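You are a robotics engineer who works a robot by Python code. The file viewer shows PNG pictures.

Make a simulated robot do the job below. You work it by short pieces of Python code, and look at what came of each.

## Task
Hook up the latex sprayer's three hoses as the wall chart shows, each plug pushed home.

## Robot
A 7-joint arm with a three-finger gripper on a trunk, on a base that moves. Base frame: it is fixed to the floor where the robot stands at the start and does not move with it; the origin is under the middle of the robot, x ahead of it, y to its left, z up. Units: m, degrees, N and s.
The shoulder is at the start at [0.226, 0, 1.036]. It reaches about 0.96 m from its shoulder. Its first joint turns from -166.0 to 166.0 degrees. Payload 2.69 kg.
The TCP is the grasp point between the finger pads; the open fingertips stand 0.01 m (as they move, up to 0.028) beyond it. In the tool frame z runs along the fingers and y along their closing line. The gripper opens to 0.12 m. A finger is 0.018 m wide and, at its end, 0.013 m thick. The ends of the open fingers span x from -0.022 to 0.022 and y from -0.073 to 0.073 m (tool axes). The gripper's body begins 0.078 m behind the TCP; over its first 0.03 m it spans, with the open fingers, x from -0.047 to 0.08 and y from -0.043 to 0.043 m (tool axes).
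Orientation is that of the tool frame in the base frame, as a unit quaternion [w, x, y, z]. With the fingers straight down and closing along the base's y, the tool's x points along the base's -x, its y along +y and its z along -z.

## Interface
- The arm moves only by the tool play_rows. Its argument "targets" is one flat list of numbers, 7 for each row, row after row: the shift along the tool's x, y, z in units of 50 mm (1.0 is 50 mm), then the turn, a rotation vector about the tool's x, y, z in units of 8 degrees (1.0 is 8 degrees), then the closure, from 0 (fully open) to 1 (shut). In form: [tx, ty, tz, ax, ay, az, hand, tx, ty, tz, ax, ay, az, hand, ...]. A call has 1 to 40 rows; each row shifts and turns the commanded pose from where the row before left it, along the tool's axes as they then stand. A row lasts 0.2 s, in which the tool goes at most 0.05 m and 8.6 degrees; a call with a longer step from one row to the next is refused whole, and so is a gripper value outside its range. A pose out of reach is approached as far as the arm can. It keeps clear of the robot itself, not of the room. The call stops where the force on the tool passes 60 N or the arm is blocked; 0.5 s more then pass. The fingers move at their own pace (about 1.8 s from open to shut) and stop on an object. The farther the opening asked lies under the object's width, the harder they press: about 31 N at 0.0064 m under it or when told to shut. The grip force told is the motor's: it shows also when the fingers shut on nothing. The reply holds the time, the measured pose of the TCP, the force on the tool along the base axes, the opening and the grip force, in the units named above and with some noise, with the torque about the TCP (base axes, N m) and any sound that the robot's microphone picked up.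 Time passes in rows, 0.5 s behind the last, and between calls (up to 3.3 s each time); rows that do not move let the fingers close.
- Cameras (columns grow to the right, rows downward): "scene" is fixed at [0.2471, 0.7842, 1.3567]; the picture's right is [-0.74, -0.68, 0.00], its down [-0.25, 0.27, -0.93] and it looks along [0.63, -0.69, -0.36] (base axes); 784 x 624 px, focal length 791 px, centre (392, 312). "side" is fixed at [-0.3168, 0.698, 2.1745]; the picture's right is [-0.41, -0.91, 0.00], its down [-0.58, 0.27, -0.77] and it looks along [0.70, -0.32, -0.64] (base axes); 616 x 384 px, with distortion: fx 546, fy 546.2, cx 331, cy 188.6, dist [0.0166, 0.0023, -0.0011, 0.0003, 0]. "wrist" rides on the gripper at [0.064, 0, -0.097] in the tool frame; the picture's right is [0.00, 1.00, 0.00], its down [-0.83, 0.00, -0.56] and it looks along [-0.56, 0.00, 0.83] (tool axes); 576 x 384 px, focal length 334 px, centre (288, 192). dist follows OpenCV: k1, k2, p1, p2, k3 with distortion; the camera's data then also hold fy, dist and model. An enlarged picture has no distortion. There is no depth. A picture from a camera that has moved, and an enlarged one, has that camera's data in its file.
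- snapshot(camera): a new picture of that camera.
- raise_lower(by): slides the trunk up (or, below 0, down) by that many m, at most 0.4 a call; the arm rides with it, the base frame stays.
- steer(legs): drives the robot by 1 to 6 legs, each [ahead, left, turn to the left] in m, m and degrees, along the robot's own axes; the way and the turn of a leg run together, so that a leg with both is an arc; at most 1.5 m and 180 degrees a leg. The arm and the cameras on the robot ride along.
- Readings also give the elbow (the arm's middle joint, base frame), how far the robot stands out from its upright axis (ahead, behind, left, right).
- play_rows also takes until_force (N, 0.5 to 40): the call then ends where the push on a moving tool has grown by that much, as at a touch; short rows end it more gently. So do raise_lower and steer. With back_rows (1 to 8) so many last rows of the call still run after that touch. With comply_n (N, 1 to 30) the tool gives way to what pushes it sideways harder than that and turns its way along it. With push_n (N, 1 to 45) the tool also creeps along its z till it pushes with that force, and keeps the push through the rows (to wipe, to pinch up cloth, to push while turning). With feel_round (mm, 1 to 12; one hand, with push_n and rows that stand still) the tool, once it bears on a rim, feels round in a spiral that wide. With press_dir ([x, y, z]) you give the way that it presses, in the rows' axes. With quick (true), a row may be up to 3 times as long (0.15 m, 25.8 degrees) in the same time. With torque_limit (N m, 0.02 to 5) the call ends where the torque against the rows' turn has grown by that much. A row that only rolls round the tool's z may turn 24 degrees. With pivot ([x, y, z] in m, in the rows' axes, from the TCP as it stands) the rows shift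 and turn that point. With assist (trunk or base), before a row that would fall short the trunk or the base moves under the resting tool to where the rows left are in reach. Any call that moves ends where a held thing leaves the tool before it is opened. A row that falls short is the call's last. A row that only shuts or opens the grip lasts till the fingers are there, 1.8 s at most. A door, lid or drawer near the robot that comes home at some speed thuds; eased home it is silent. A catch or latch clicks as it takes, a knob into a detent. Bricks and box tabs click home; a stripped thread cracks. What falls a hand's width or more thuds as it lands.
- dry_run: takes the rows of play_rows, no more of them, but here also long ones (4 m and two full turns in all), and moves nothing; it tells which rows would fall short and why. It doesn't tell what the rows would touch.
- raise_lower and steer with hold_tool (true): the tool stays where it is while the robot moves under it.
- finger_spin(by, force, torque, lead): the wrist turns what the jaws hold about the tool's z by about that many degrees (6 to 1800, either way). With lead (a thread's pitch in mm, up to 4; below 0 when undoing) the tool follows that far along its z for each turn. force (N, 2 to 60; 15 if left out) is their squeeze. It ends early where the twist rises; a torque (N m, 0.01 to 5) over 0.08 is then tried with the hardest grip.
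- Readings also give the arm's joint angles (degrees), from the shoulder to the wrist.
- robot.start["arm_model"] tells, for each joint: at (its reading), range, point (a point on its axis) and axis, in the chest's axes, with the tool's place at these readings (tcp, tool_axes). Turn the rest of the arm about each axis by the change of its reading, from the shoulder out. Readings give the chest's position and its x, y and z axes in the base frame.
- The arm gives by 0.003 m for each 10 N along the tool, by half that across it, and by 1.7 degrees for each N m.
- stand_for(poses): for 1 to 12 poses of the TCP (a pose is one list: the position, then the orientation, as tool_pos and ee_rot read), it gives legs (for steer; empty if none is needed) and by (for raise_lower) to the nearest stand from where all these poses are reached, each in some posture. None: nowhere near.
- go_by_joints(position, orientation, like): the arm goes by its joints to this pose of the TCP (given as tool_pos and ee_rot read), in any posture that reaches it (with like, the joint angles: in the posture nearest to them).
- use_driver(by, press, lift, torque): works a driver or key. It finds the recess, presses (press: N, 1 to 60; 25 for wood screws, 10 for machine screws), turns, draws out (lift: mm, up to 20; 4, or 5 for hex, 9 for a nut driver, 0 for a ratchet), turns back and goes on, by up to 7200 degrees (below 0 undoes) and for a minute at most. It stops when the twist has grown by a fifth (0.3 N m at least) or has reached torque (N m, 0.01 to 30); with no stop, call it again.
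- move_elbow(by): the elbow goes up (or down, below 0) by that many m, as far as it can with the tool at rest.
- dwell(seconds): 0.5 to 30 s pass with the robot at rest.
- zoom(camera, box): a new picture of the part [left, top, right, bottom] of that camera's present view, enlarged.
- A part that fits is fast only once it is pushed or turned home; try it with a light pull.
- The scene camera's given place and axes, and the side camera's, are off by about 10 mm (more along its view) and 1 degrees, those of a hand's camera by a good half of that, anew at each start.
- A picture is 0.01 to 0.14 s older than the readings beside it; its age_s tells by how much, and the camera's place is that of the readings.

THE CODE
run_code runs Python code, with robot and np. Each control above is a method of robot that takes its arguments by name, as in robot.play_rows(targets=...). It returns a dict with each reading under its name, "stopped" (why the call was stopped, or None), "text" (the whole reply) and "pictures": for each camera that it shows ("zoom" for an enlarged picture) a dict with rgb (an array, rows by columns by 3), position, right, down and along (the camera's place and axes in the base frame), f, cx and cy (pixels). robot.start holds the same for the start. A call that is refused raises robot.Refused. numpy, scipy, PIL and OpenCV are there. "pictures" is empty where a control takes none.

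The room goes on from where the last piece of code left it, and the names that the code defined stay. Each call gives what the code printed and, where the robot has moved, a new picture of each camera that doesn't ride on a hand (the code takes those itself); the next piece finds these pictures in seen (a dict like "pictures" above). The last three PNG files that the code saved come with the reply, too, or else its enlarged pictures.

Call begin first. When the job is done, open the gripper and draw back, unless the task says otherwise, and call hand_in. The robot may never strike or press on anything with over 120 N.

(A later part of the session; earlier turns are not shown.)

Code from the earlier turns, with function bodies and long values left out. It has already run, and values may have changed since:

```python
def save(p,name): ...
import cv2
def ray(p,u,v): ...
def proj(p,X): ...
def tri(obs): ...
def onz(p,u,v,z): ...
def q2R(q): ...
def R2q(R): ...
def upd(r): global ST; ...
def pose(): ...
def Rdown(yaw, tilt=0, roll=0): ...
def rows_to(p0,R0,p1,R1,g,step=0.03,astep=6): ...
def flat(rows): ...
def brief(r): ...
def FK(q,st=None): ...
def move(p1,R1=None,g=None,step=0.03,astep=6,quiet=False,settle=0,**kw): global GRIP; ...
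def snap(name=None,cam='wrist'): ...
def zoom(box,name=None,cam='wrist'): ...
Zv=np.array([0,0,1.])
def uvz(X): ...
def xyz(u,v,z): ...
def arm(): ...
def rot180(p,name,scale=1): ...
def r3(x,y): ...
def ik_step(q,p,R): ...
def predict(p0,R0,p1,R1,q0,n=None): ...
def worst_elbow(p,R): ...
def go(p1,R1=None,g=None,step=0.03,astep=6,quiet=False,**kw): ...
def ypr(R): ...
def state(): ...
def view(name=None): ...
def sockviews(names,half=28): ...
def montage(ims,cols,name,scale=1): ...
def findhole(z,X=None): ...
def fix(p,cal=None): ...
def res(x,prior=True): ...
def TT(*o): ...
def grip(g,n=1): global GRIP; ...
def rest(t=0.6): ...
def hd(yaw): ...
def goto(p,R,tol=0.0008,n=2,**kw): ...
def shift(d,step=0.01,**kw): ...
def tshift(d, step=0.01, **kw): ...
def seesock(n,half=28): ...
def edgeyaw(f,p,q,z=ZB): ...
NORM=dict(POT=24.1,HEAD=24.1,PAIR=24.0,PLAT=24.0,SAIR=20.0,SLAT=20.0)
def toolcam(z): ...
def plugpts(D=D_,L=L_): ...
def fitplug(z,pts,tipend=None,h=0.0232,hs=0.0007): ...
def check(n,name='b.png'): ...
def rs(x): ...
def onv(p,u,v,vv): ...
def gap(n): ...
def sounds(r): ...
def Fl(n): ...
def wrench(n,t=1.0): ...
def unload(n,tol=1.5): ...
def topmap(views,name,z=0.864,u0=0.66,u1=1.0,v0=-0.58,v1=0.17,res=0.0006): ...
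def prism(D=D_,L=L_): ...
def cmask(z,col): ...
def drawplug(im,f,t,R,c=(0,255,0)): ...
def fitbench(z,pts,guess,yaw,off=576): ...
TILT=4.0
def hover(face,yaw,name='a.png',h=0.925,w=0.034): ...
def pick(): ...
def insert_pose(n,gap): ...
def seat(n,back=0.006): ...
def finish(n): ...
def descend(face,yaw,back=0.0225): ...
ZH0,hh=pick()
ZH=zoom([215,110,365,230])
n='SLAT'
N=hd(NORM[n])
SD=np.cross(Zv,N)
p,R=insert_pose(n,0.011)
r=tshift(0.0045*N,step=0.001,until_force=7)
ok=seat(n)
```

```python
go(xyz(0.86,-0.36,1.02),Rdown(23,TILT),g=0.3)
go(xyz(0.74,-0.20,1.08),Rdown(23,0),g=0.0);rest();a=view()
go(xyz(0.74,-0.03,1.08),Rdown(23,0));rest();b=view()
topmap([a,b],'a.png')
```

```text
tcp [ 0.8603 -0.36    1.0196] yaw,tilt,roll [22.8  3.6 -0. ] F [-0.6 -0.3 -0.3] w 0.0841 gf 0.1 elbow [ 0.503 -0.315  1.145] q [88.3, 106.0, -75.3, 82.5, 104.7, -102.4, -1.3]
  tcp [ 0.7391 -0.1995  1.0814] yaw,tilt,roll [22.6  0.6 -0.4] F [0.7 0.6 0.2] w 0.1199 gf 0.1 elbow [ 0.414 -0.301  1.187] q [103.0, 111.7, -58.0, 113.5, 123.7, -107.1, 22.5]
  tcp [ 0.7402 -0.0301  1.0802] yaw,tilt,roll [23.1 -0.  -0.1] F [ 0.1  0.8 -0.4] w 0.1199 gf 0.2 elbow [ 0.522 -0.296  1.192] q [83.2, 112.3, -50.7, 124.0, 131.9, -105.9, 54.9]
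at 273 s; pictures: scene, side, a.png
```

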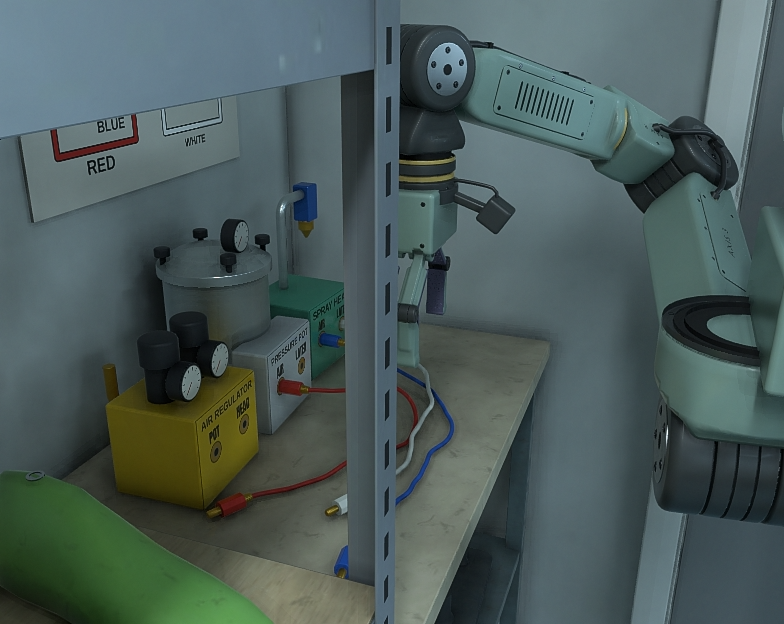

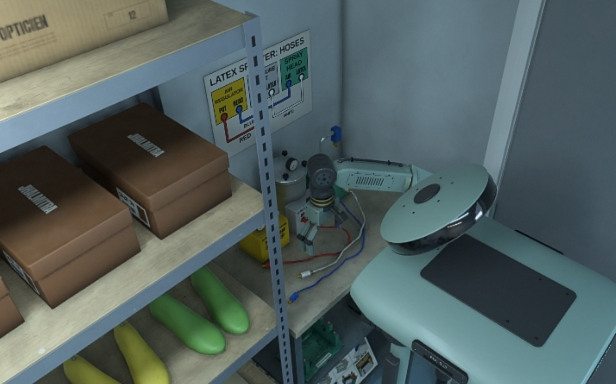

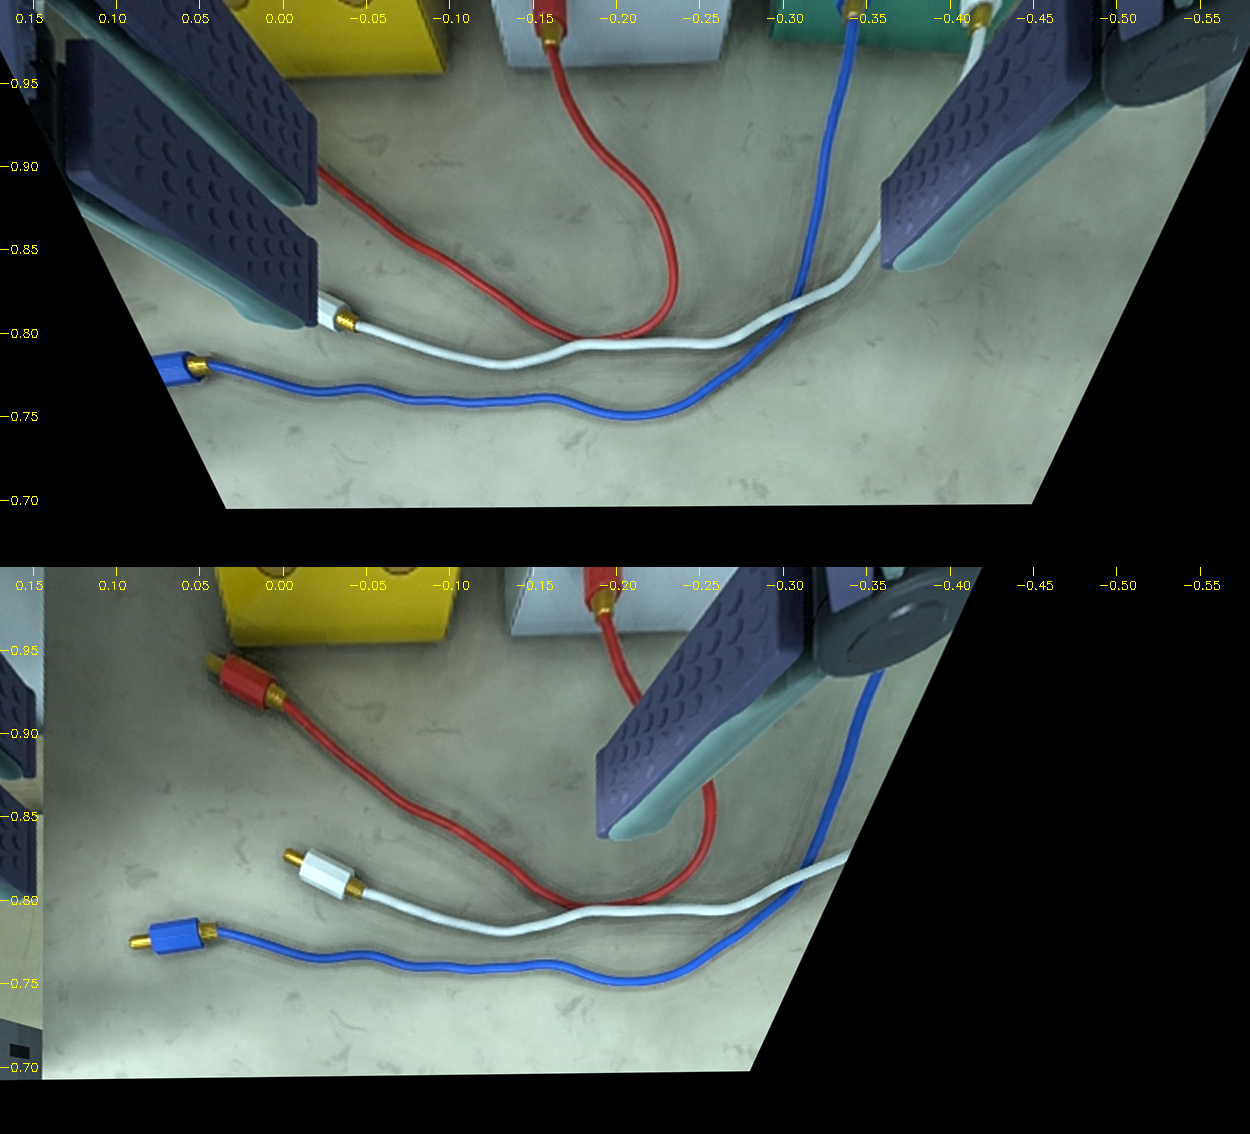

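```python
face,yaw=xyz(0.822,-0.013,0),88
go(xyz(0.805,-0.045,1.0),Rdown(88,TILT),g=0.7)
ZP=hover(face,yaw)
```

```text
tcp [ 0.8042 -0.0452  0.9998] yaw,tilt,roll [88.1  3.8  0.1] F [-0.5  0.4  0.2] w 0.0359 gf 0.1 elbow [ 0.554 -0.309  1.135] q [78.9, 103.0, -63.7, 123.6, 117.2, -99.9, -13.9]
  tcp [ 0.8077 -0.0444  0.9244] yaw,tilt,roll [87.6  4.1 -0.1] F [-0.2 -0.1 -0.2] w 0.0336 gf 0.0 elbow [ 0.551 -0.319  1.095] q [79.6, 97.6, -72.4, 128.8, 108.0, -94.7, -12.8]
at 278 s; pictures: scene, side, a.png
```

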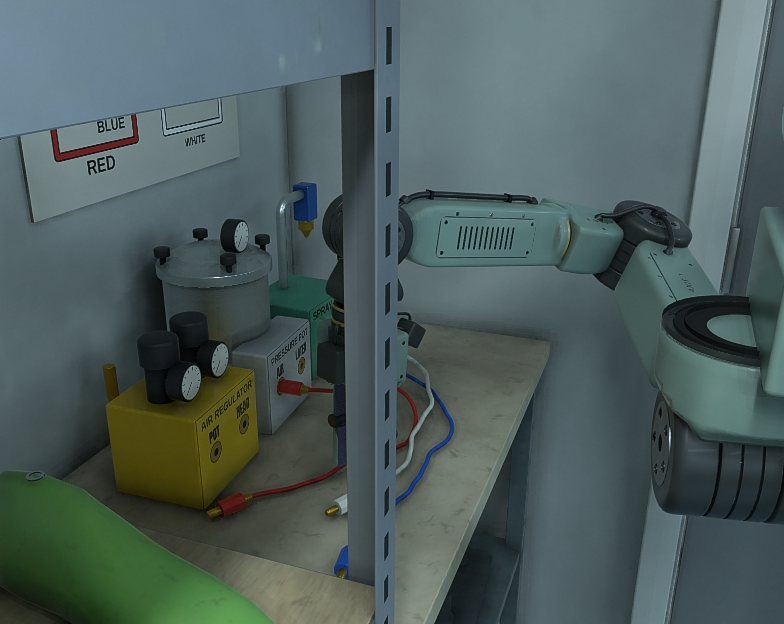

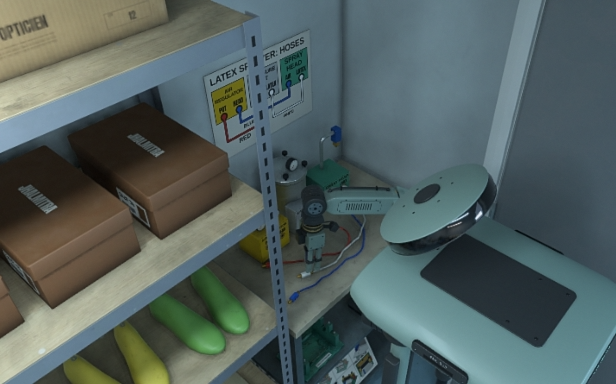

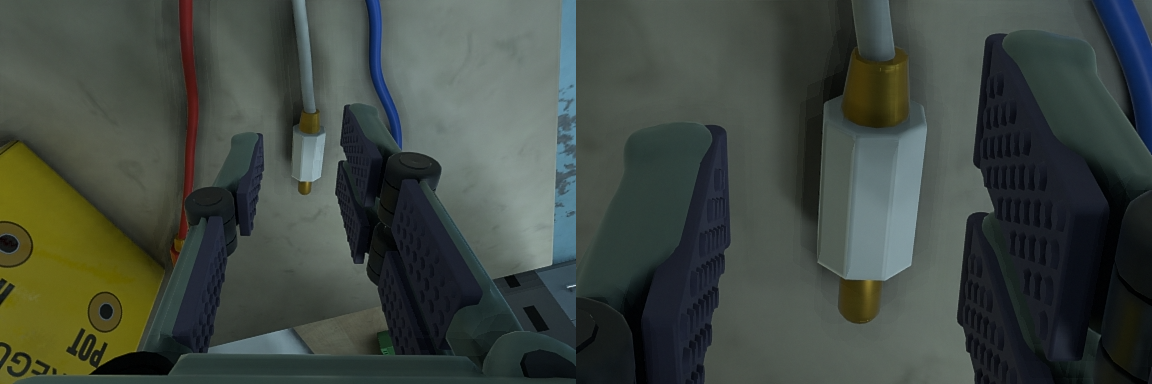

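```python
face,yaw=fitbench(ZP,dict(rtl=(856,137),rtr=(897,138),rul=(824,122),rur=(927,124),ftl=(846,279),ftr=(885,279),ful=(818,263),fur=(912,265)),face,yaw)
grip(1-0.029/0.12)
ZG=descend(face,yaw)
```

```text
face [ 0.8207 -0.0141  0.8679] yaw [86.7  0.1] res [-0.6 -0.3  0.8 -0.3 -0.2 -0.5 -0.1 -0.2  0.   0.4  0.4  0.9 -0.1  0.  -0.2  0.1 -0.6  0. ]
stopped in row 9: the force on the tool changed by as much as was asked; the commanded pose now lies on the row's line, as far along as the tool got
fz 0.32 z 0.8899; fz 2.19 z 0.8898; 
  tcp [ 0.8105 -0.0337  0.8898] yaw,tilt,roll [86.7  3.9  0.1] F [-0.8 -0.4  1.8] w 0.0292 gf 0.1 elbow [ 0.565 -0.313  1.082] q [78.3, 95.9, -77.2, 130.5, 103.7, -91.8, -10.0]
at 286 s; pictures: scene, side, a.png
```

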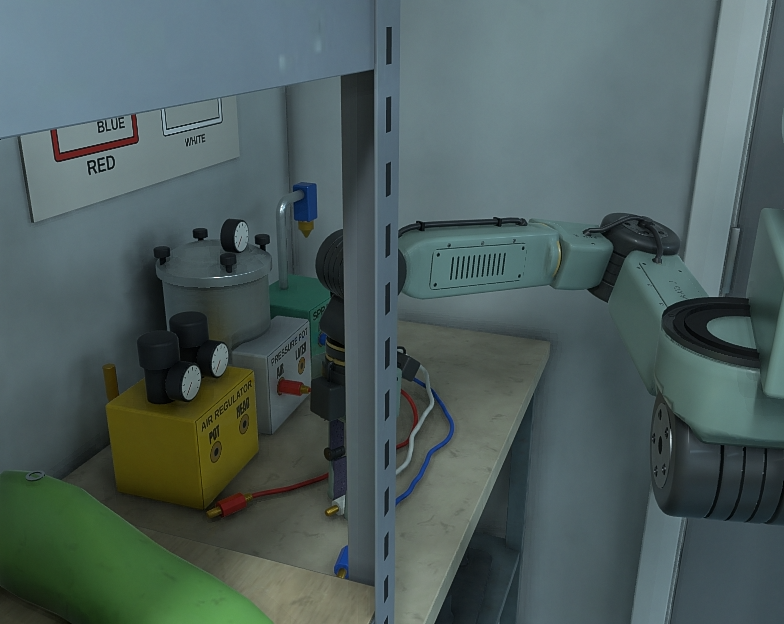

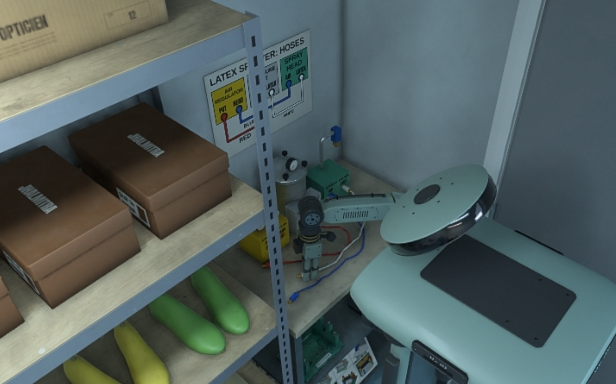

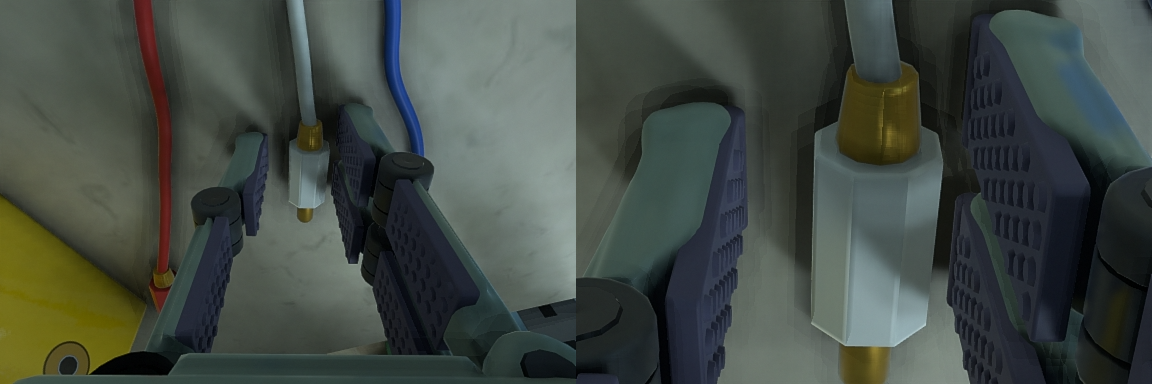

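```python
tshift(0.001*Zv+0.002*pose()[1][:,1]+0.0018*hd(yaw));tshift(-0.0008*Zv);r=rest();print(r['mean force'])
z=zoom([215,100,395,220],'a.png')
ZH0,hh=pick()
```

```text
[-0.28, 0.19, 0.12]
  tcp [ 0.8093 -0.0336  0.8897] yaw,tilt,roll [86.6  3.7 -0.3] F [-0.  -0.3 -0.2] w 0.0169 gf 30.3 elbow [ 0.566 -0.315  1.083] q [78.0, 96.2, -77.1, 131.0, 103.4, -91.8, -9.3]
  tcp [ 0.8085 -0.0322  0.9196] yaw,tilt,roll [86.8  3.8 -0.3] F [-0.2 -0.2 -0.6] w 0.0169 gf 30.9 elbow [ 0.565 -0.31   1.094] q [77.6, 97.8, -72.9, 129.5, 107.3, -94.3, -9.3]
h 0.021400000000000086
at 292 s; pictures: scene, side, a.png, b.png
```

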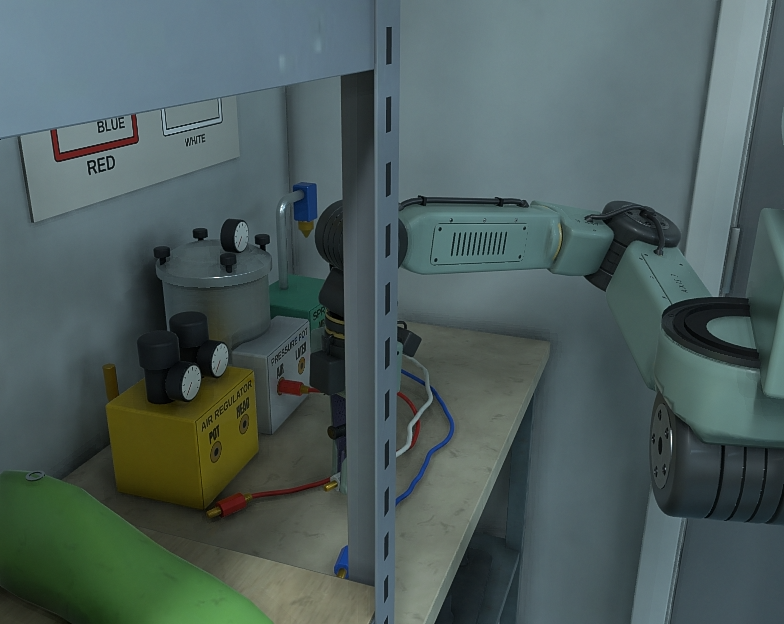

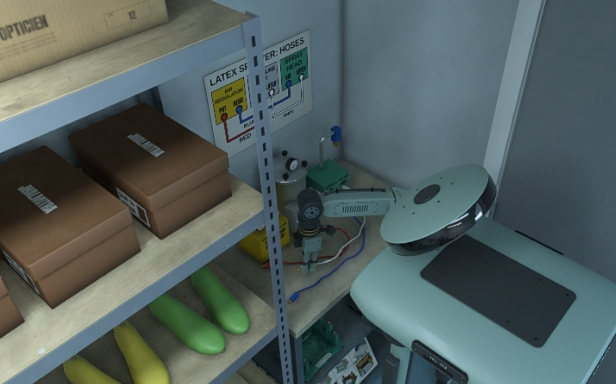

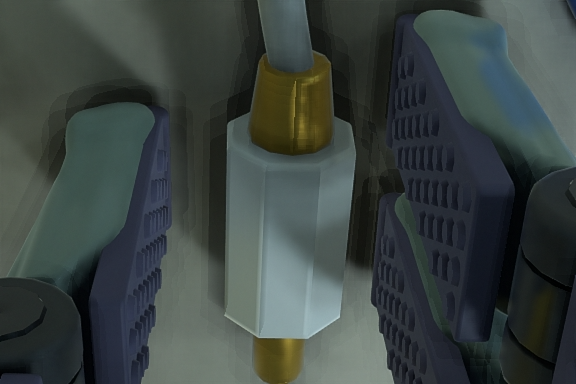

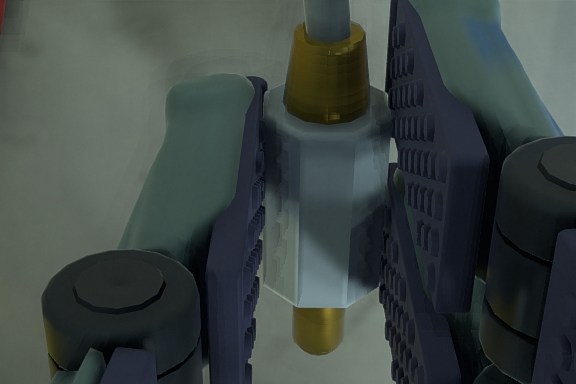

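```python
go(xyz(0.84,-0.07,0.985),Rdown(70,TILT),step=0.012,astep=4)
go(xyz(0.88,-0.15,0.99),Rdown(45,TILT),step=0.012,astep=4)
go(xyz(0.895,-0.236,0.975),Rdown(24,TILT),step=0.012,astep=4);rest()
a=view();ZH=zoom([215,110,365,230]);montage([a,ZH],2,'a.png')
zoom([280,300,500,520],'b.png','scene')
```

```text
tcp [ 0.8409 -0.0699  0.9869] yaw,tilt,roll [70.2  4.1  0.1] F [ 0.4 -0.4  0. ] w 0.0169 gf 31.0 elbow [ 0.559 -0.31   1.133] q [78.3, 103.6, -68.4, 118.3, 112.9, -97.7, -2.0]
  tcp [ 0.8803 -0.1503  0.9877] yaw,tilt,roll [45.1  3.9  0. ] F [ 0.3  0.3 -0.3] w 0.0169 gf 31.4 elbow [ 0.551 -0.309  1.142] q [80.5, 105.7, -73.2, 107.0, 109.7, -96.9, 8.5]
  tcp [ 0.8959 -0.2374  0.9765] yaw,tilt,roll [23.9  3.9 -0.2] F [ 0.3 -0.4 -0.3] w 0.0169 gf 30.6 elbow [ 0.533 -0.314  1.141] q [83.2, 105.4, -77.6, 98.0, 105.8, -95.9, 16.9]
at 299 s; pictures: scene, side, a.png, b.png
```

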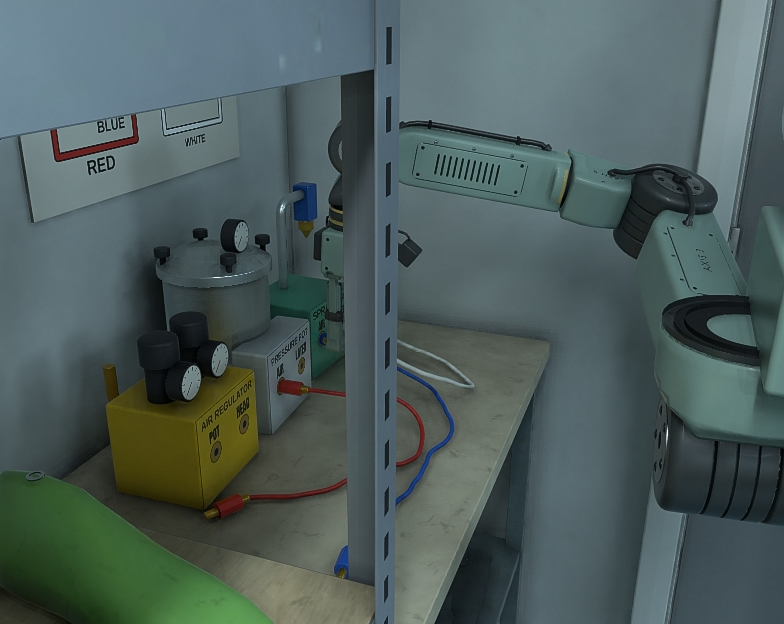

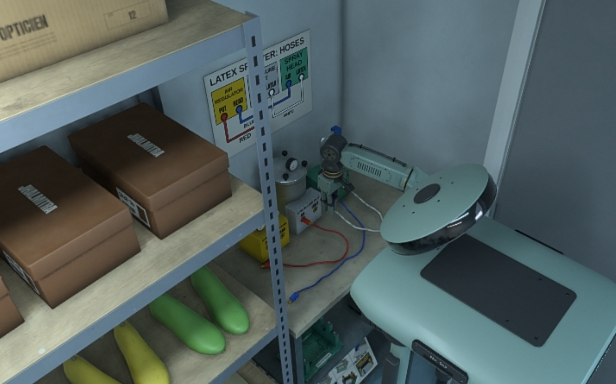

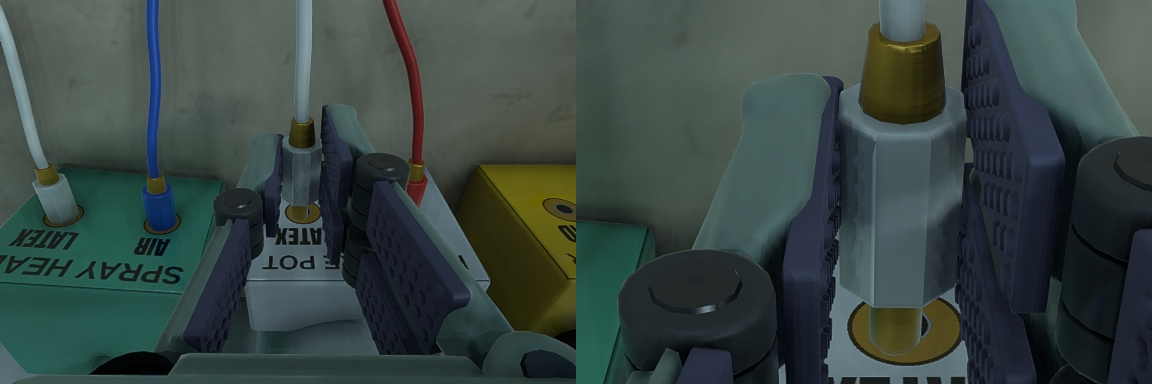

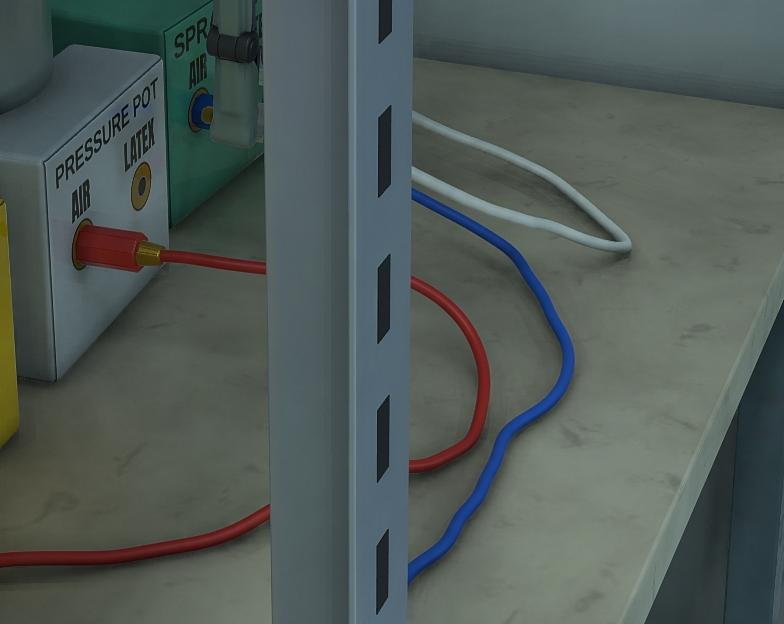

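```python
PT,PR=fitplug(ZH,dict(rtl=(302,136),rtr=(354,136),rul=(263,118),rur=(391,119),rll=(264,91),rlr=(389,92),ftl=(299,307),ftr=(346,307),ful=(264,287),fur=(381,287)),(318,356),h=hh)
n='PLAT';N=hd(NORM[n]);SD=np.cross(Zv,N)
def ringfit(n):
    # distance from the printed ring's size, free of the arm's reading noise
    z=zoom([240,185,360,265]);e=findhole(z);im=cv2.GaussianBlur(np.asarray(z['rgb']).astype(np.float32),(0,0),0.8)
    return z,e
p,R=insert_pose(n,0.011);goto(p,R,step=0.01);state()
d=check(n,'a.png');print(gap(n))
```

```text
face fwd,left,up mm [ 23.34  -1.43 -21.59] roll,pitch(down+),yaw [ 0.64 -0.45  0.14] res [-0.8  0.3  1.2  0.5 -0.1 -0.7  0.5 -0.8  0.   0.3 -0.7  0.2 -0.6  0.4  0.6  0.7  0.2 -0.7 -1.2 -0.1  0.8  0.4 -0.3  0.2 -0.2  0. ]
  tcp [ 0.9154 -0.2346  0.9375] yaw,tilt,roll [23.8  3.3  0. ] F [ 0.6 -0.1  0.7] w 0.0169 gf 30.8 elbow [ 0.552 -0.314  1.124] q [80.3, 103.2, -81.6, 96.6, 103.2, -93.3, 17.1]
face gap mm 26.0 tip gap 10.0; stored socket off the axis: left 0.39 up 0.69
seen hole off the axis: left 1.60 up -0.58
25.22815070883463
at 302 s; pictures: scene, side, a.png
```

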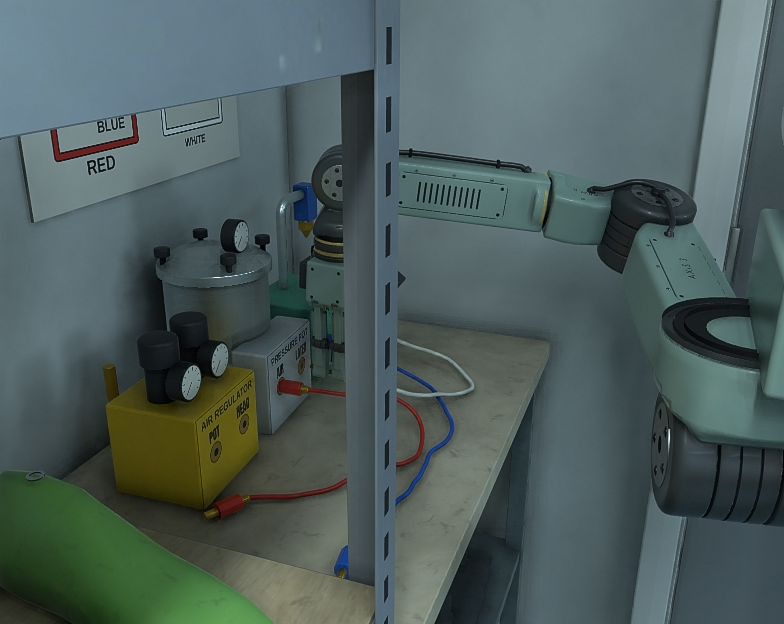

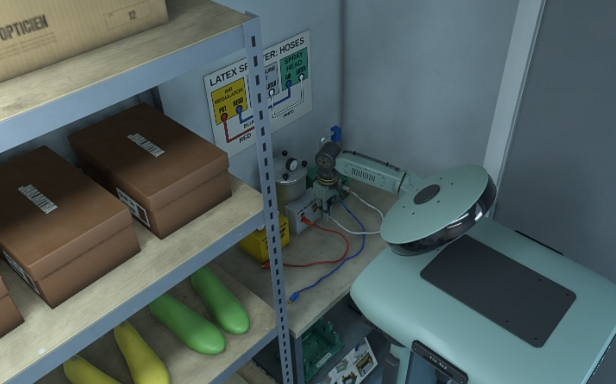

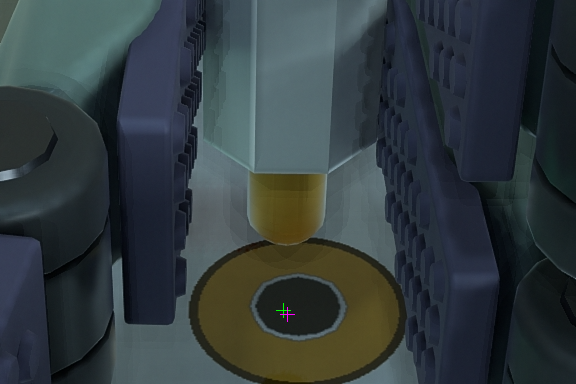

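```python
tshift(0.0017*SD-0.0001*Zv)
r=tshift(0.0195*N,step=0.001,until_force=7);print(sounds(r));f,T=wrench(n)
zoom([240,170,360,250],'a.png')
```

```text
[]
F [-3.1  0.3 -0.5] T [0.046 0.078 0.02 ] gap 7.1 w 0.0169
at 308 s; pictures: scene, side, a.png
```

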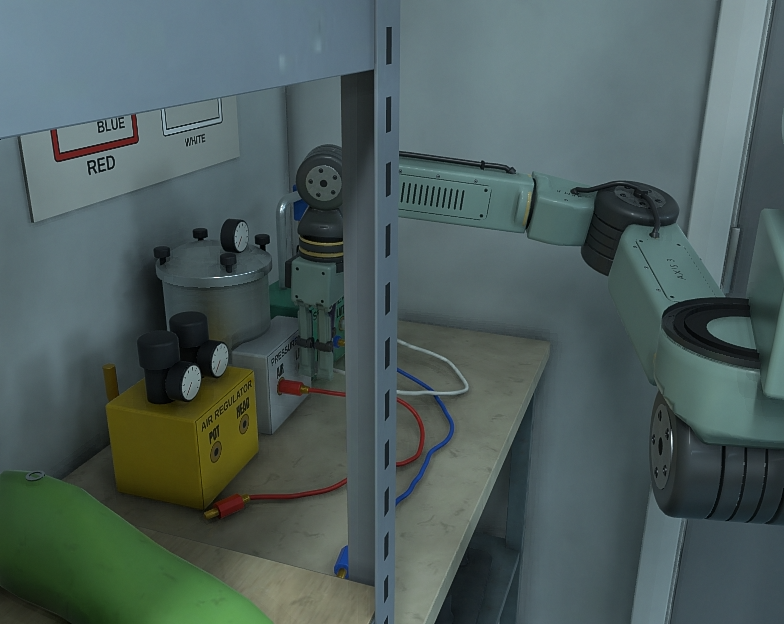

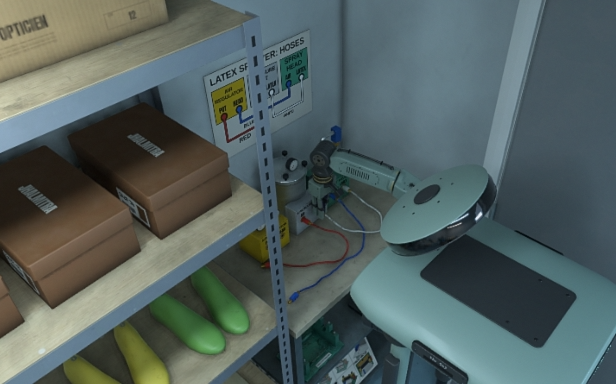

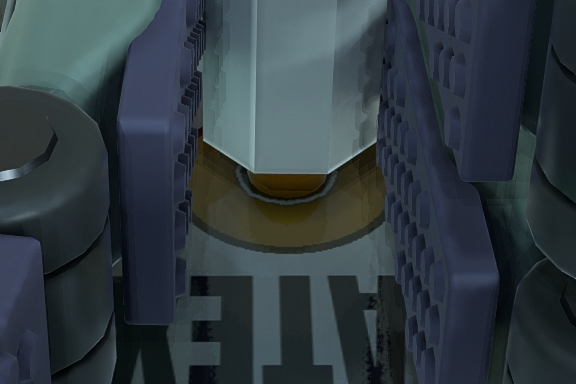

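```python
r=tshift(0.004*N,step=0.001,until_force=7);print(sounds(r));wrench(n)
ok=seat(n,0.0055);print(ok)
if ok:
    z=finish(n);save(z,'b.png')
```

```text
[]
F [-7.6 -0.1  0. ] T [ 0.011  0.148 -0.04 ] gap 5.2 w 0.0169
F [-8.1  0.4  0.3] T [0.015 0.157 0.02 ] gap 5.2 w 0.0169
F [-1.  -0.4 -0.8] T [-0.019  0.03  -0.03 ] gap 5.3 w 0.0169
moved back 5.157817818528432
F [-0.2 -0.3  0.1] T [-0.031  0.003  0.03 ] gap 10.9 w 0.0168
[]
F [-6.3  1.8  0.2] T [0.021 0.122 0.07 ] gap 10.9 w 0.0168
[]
F [-13.7   1.6   1.7] T [0.033 0.172 0.06 ] gap 10.1 w 0.0168
['heard: snap']
F [-10.5   1.5   1.8] T [0.047 0.154 0.12 ] gap 6.0 w 0.0168
[]
F [-18.    1.5   2. ] T [0.002 0.251 0.15 ] gap 5.9 w 0.0168
True
F [-18.1   1.6   1.8] T [0.055 0.271 0.15 ] gap 5.9 w 0.0168
F [2.4 0.8 0.1] T [ 0.051 -0.034  0.11 ] gap 5.9 w 0.0168
F [ 0.1 -0.1 -0.4] T [-0.007  0.058  0.09 ] gap 5.9 w 0.0168
pull []
F [ 6.  -0.1 -1. ] T [-0.011 -0.05   0.02 ] gap 6.0 w 0.0168
gave mm 0.09351754869960249
F [ 5.8 -0.2 -1. ] T [ 0.015 -0.04   0.04 ] gap 6.0 w 0.0168
F [-0.   0.1 -0.4] T [-0.015  0.04   0.04 ] gap 5.9 w 0.0168
at 333 s; pictures: scene, side, a.png, b.png
```

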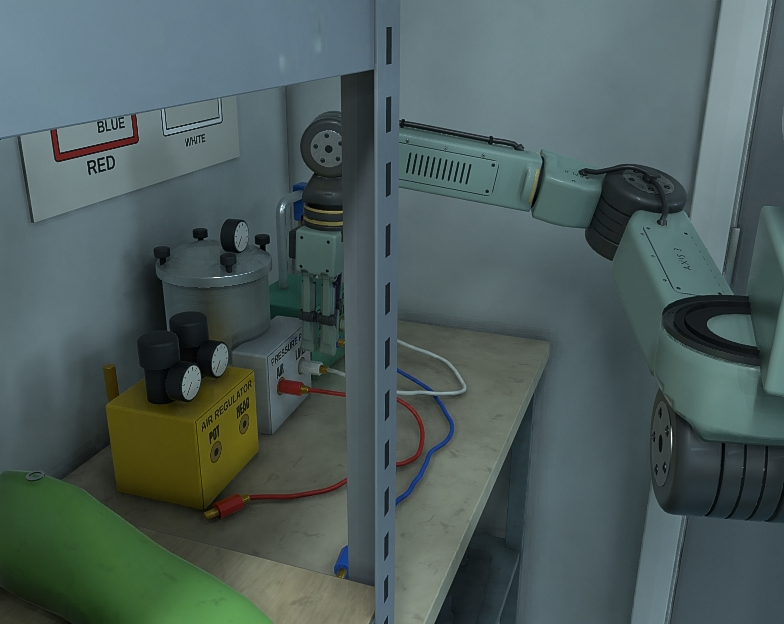

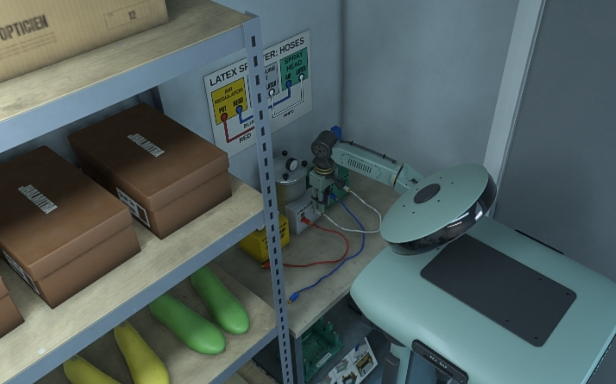

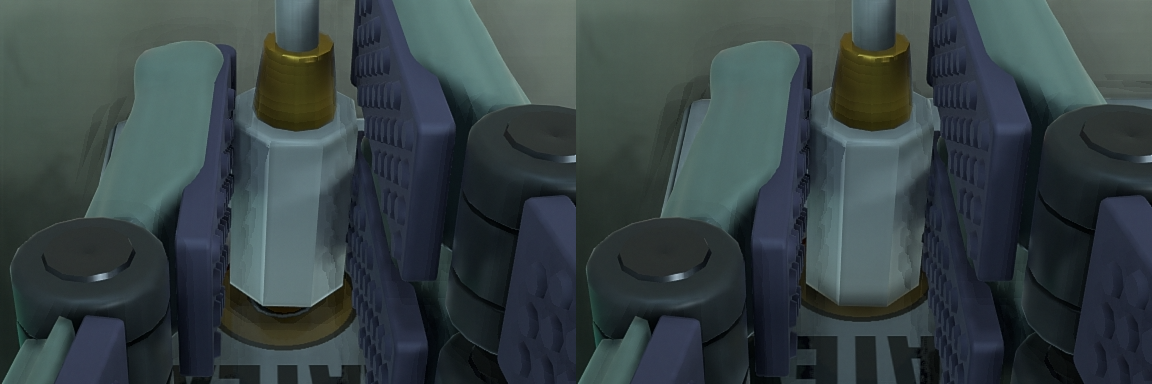

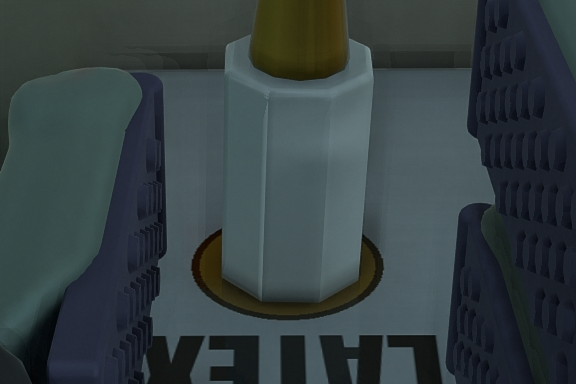

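```python
go(xyz(0.87,-0.20,1.02),Rdown(23,TILT),g=0.3)
go(xyz(0.75,-0.03,1.07),Rdown(23,0),g=0.0);rest();b=view()
go(xyz(0.82,-0.06,1.0),Rdown(75,0));rest();a=view('b.png')
topmap([b,a],'a.png')
```

```text
tcp [ 0.8688 -0.1982  1.0213] yaw,tilt,roll [23.1  4.2  0.1] F [-0.4  0.3 -0.4] w 0.0842 gf 0.2 elbow [ 0.519 -0.304  1.166] q [85.3, 109.3, -72.1, 102.6, 111.7, -98.3, 22.6]
  tcp [ 0.7515 -0.0311  1.0714] yaw,tilt,roll [23.  -0.  -0.2] F [ 0.8 -0.1  0.3] w 0.1197 gf 0.1 elbow [ 0.525 -0.29   1.196] q [82.8, 113.4, -53.4, 123.2, 130.5, -104.3, 53.5]
  tcp [ 0.8196 -0.0609  0.9985] yaw,tilt,roll [74.9  0.2  0.1] F [0.1 0.6 0.3] w 0.1197 gf 0.1 elbow [ 0.561 -0.301  1.15 ] q [77.7, 106.3, -66.6, 119.7, 116.4, -100.8, -3.7]
at 340 s; pictures: scene, side, b.png, a.png
```

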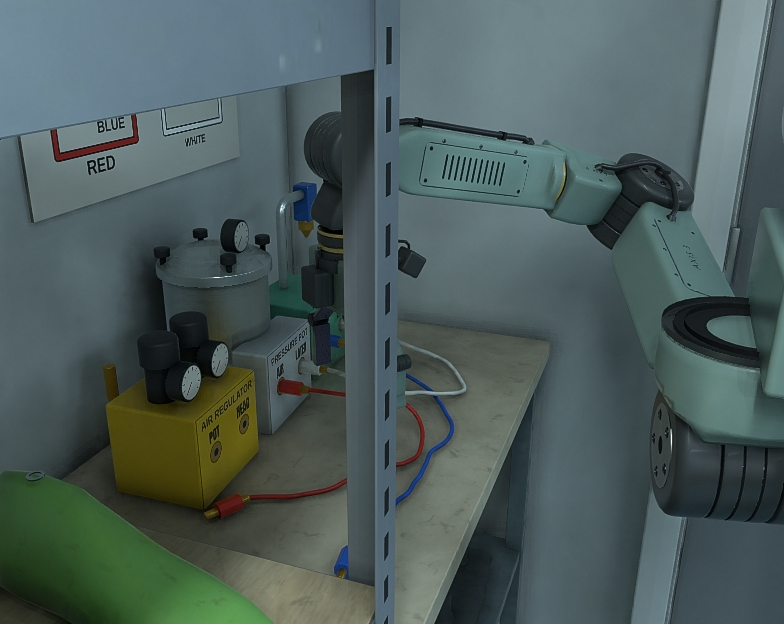

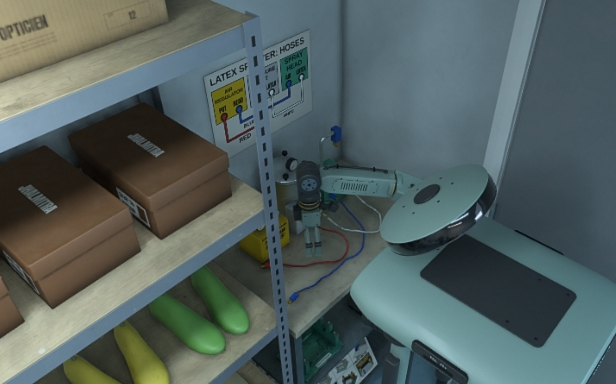

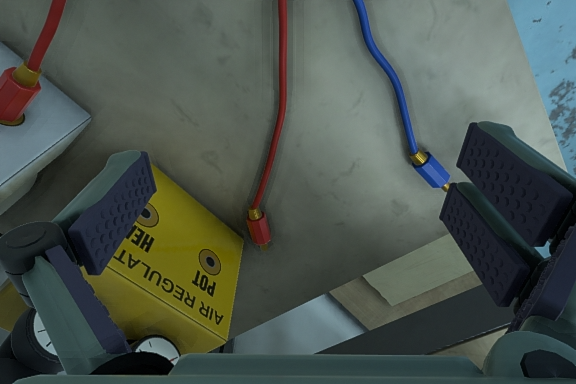

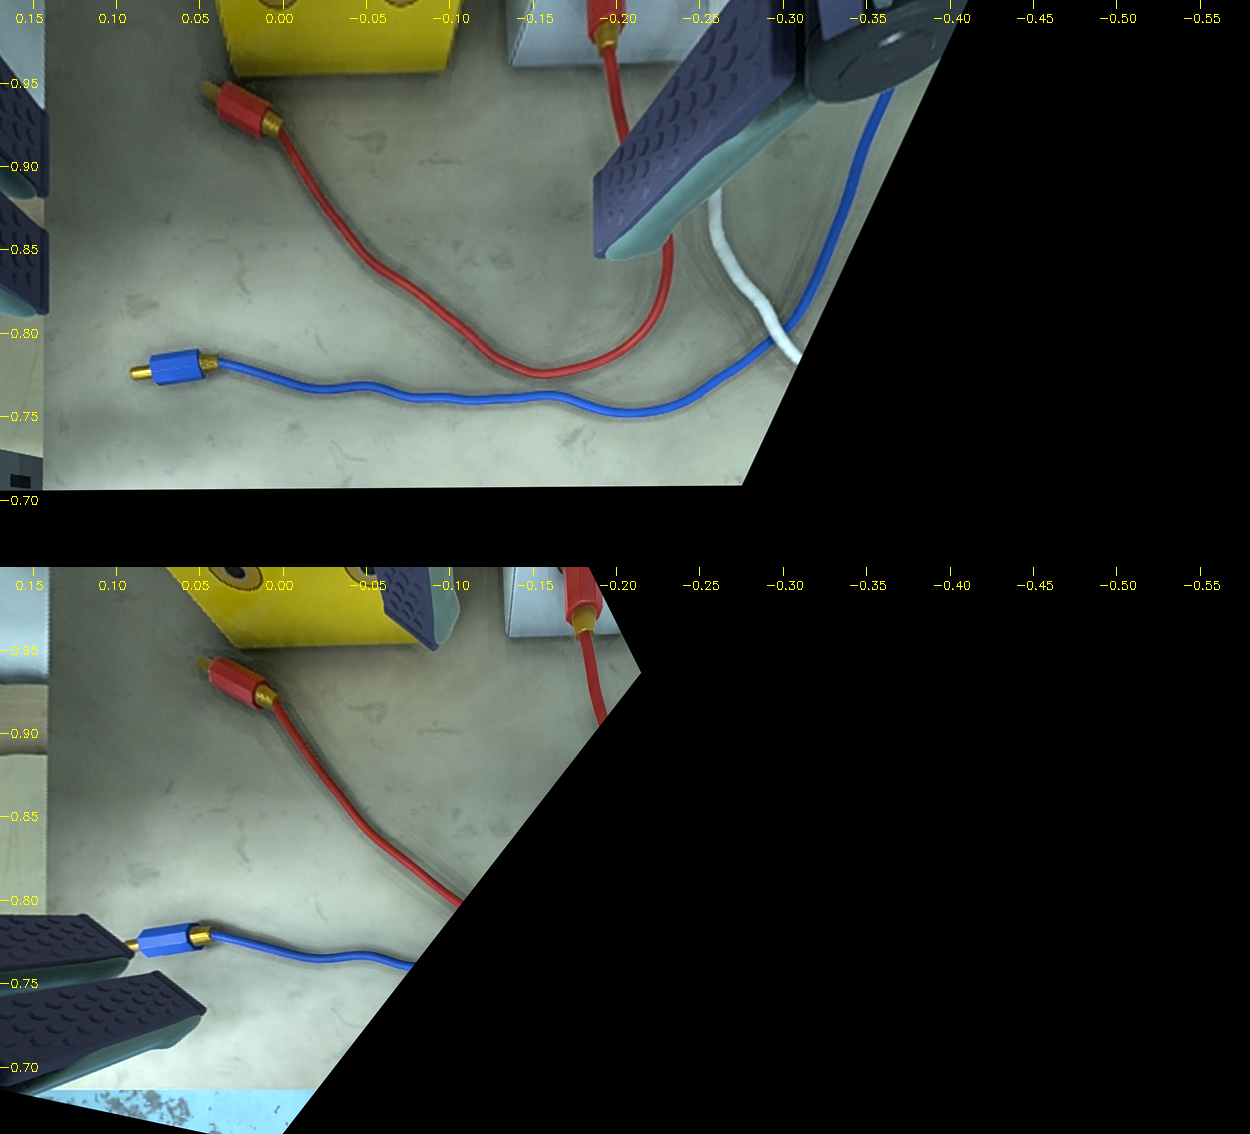

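```python
goto(xyz(0.880,-0.023,0.915),Rdown(58,0),g=1-0.03/0.12);state()
a=view('a.png');f=fix(a)
m=cmask(a,'red')
for row in (60,90,110,130,150,170):
    cols=np.where(m[row,255:345])[0]
    if len(cols): print(row,uvz(onz(f,255+cols.mean()+.5,row+.5,0.864)),len(cols))
```

```text
tcp [ 0.8801 -0.0226  0.916 ] yaw,tilt,roll [57.6  0.4 -0.2] F [ 0.6 -0.4  0. ] w 0.0301 gf 0.0 elbow [ 0.624 -0.28   1.136] q [67.2, 105.3, -81.3, 116.3, 107.3, -90.5, 15.8]
60 [ 0.8549 -0.042   0.864 ] 12
90 [ 0.8656 -0.0337  0.864 ] 11
110 [ 0.8733 -0.0276  0.864 ] 10
130 [ 0.8816 -0.0212  0.864 ] 10
150 [ 0.8909 -0.0149  0.864 ] 10
170 [ 0.9008 -0.0078  0.864 ] 11
at 343 s; pictures: scene, side, a.png
```

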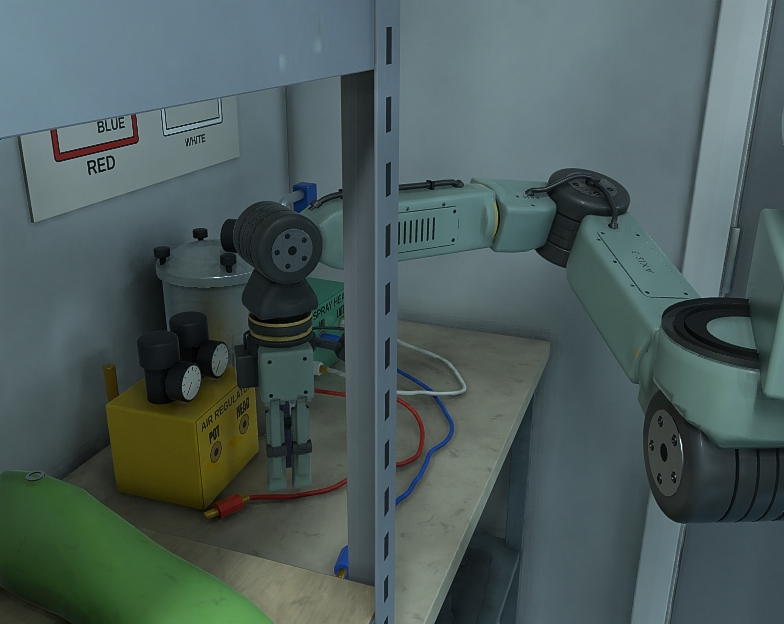

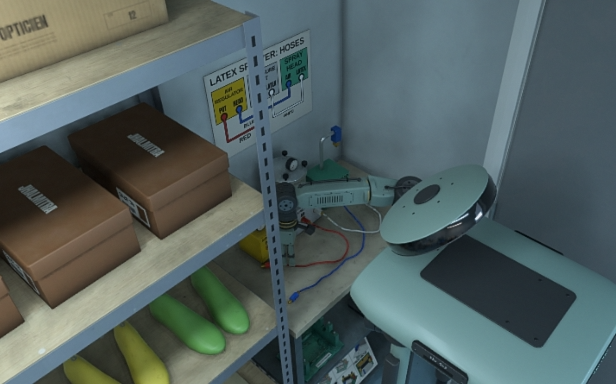

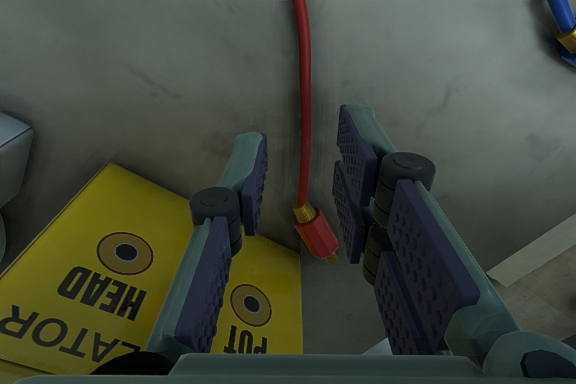

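```python
grip(1-0.013/0.12)
tshift([0,0,-0.021],step=0.005)
r=tshift([0,0,-0.013],step=0.0012,until_force=2.5);print(r['stopped'])
for k in range(7):
    r=rest(0.8);fz=r['mean force'][2];print('fz',fz,'z',r['tool_pos'][2],end='; ')
    if fz>1.2: break
    tshift([0,0,-0.0009])
a=view()
grip(1-0.001/0.12);rest();state();b=view();montage([a,b],2,'a.png')
```

```text
stopped in row 8: the force on the tool changed by as much as was asked; the commanded pose now lies on the row's line, as far along as the tool got
fz 0.37 z 0.8876; fz 2.58 z 0.8875;   tcp [ 0.8799 -0.0231  0.8872] yaw,tilt,roll [57.6  0.4 -0.1] F [-0.1  1.2  1.7] w 0.0057 gf 30.9 elbow [ 0.628 -0.281  1.123] q [67.0, 103.6, -84.4, 117.4, 104.6, -88.3, 16.3]
at 352 s; pictures: scene, side, a.png
```

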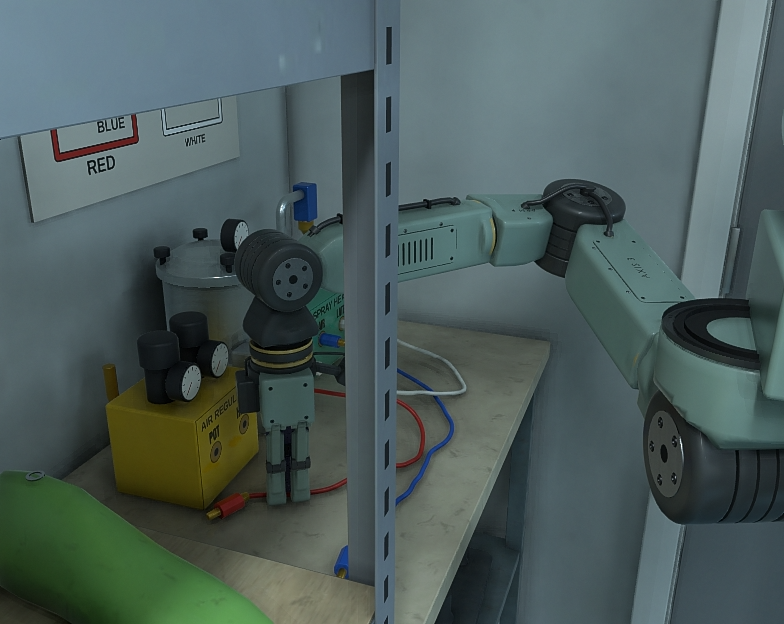

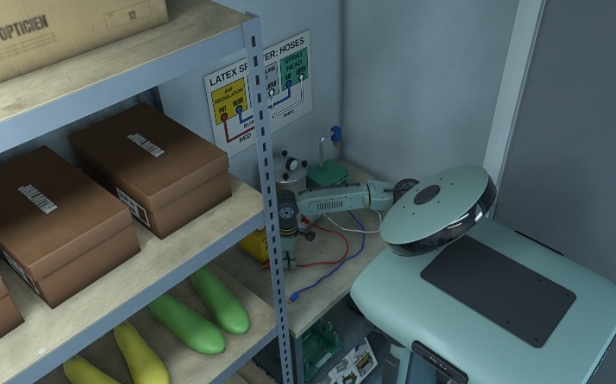

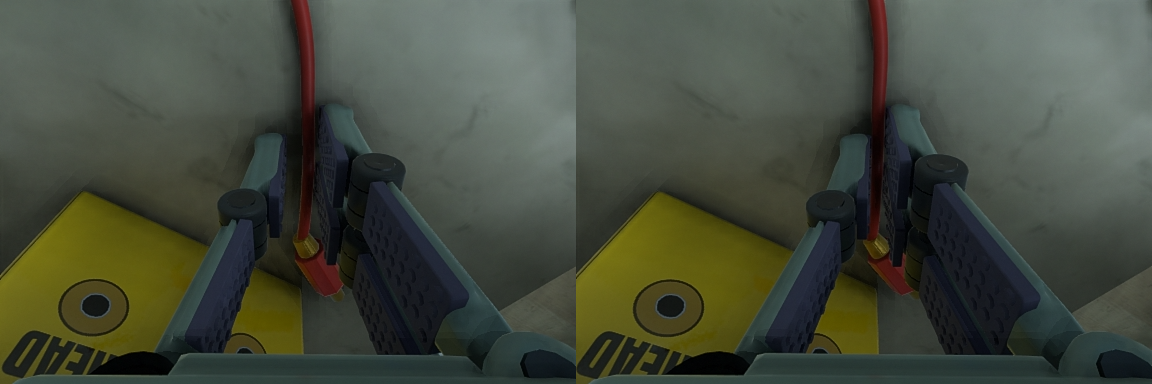

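```python
tshift(0.006*Zv,step=0.002)
go(xyz(0.832,-0.008,0.893),Rdown(68,0),step=0.005,astep=2);rest();state();a=view()
tshift(-0.003*Zv,step=0.002)
grip(1-0.024/0.12);rest();tshift(0.05*Zv,step=0.008);rest();b=view();montage([a,b],2,'a.png');topmap([b],'b.png')
```

```text
tcp [ 0.8321 -0.0081  0.8936] yaw,tilt,roll [68.4 -0.2  0.1] F [ 0.3 -0.1  0.4] w 0.0044 gf 31.0 elbow [ 0.606 -0.292  1.123] q [70.4, 103.4, -81.1, 126.2, 106.2, -89.3, 11.4]
  tcp [ 0.8321 -0.0082  0.8936] yaw,tilt,roll [68.4 -0.2  0.3] F [ 0.4 -0.4 -0.1] w 0.0044 gf 31.2 elbow [ 0.606 -0.292  1.123] q [70.4, 103.4, -81.1, 126.1, 106.2, -89.3, 11.4]
at 364 s; pictures: scene, side, a.png, b.png
```

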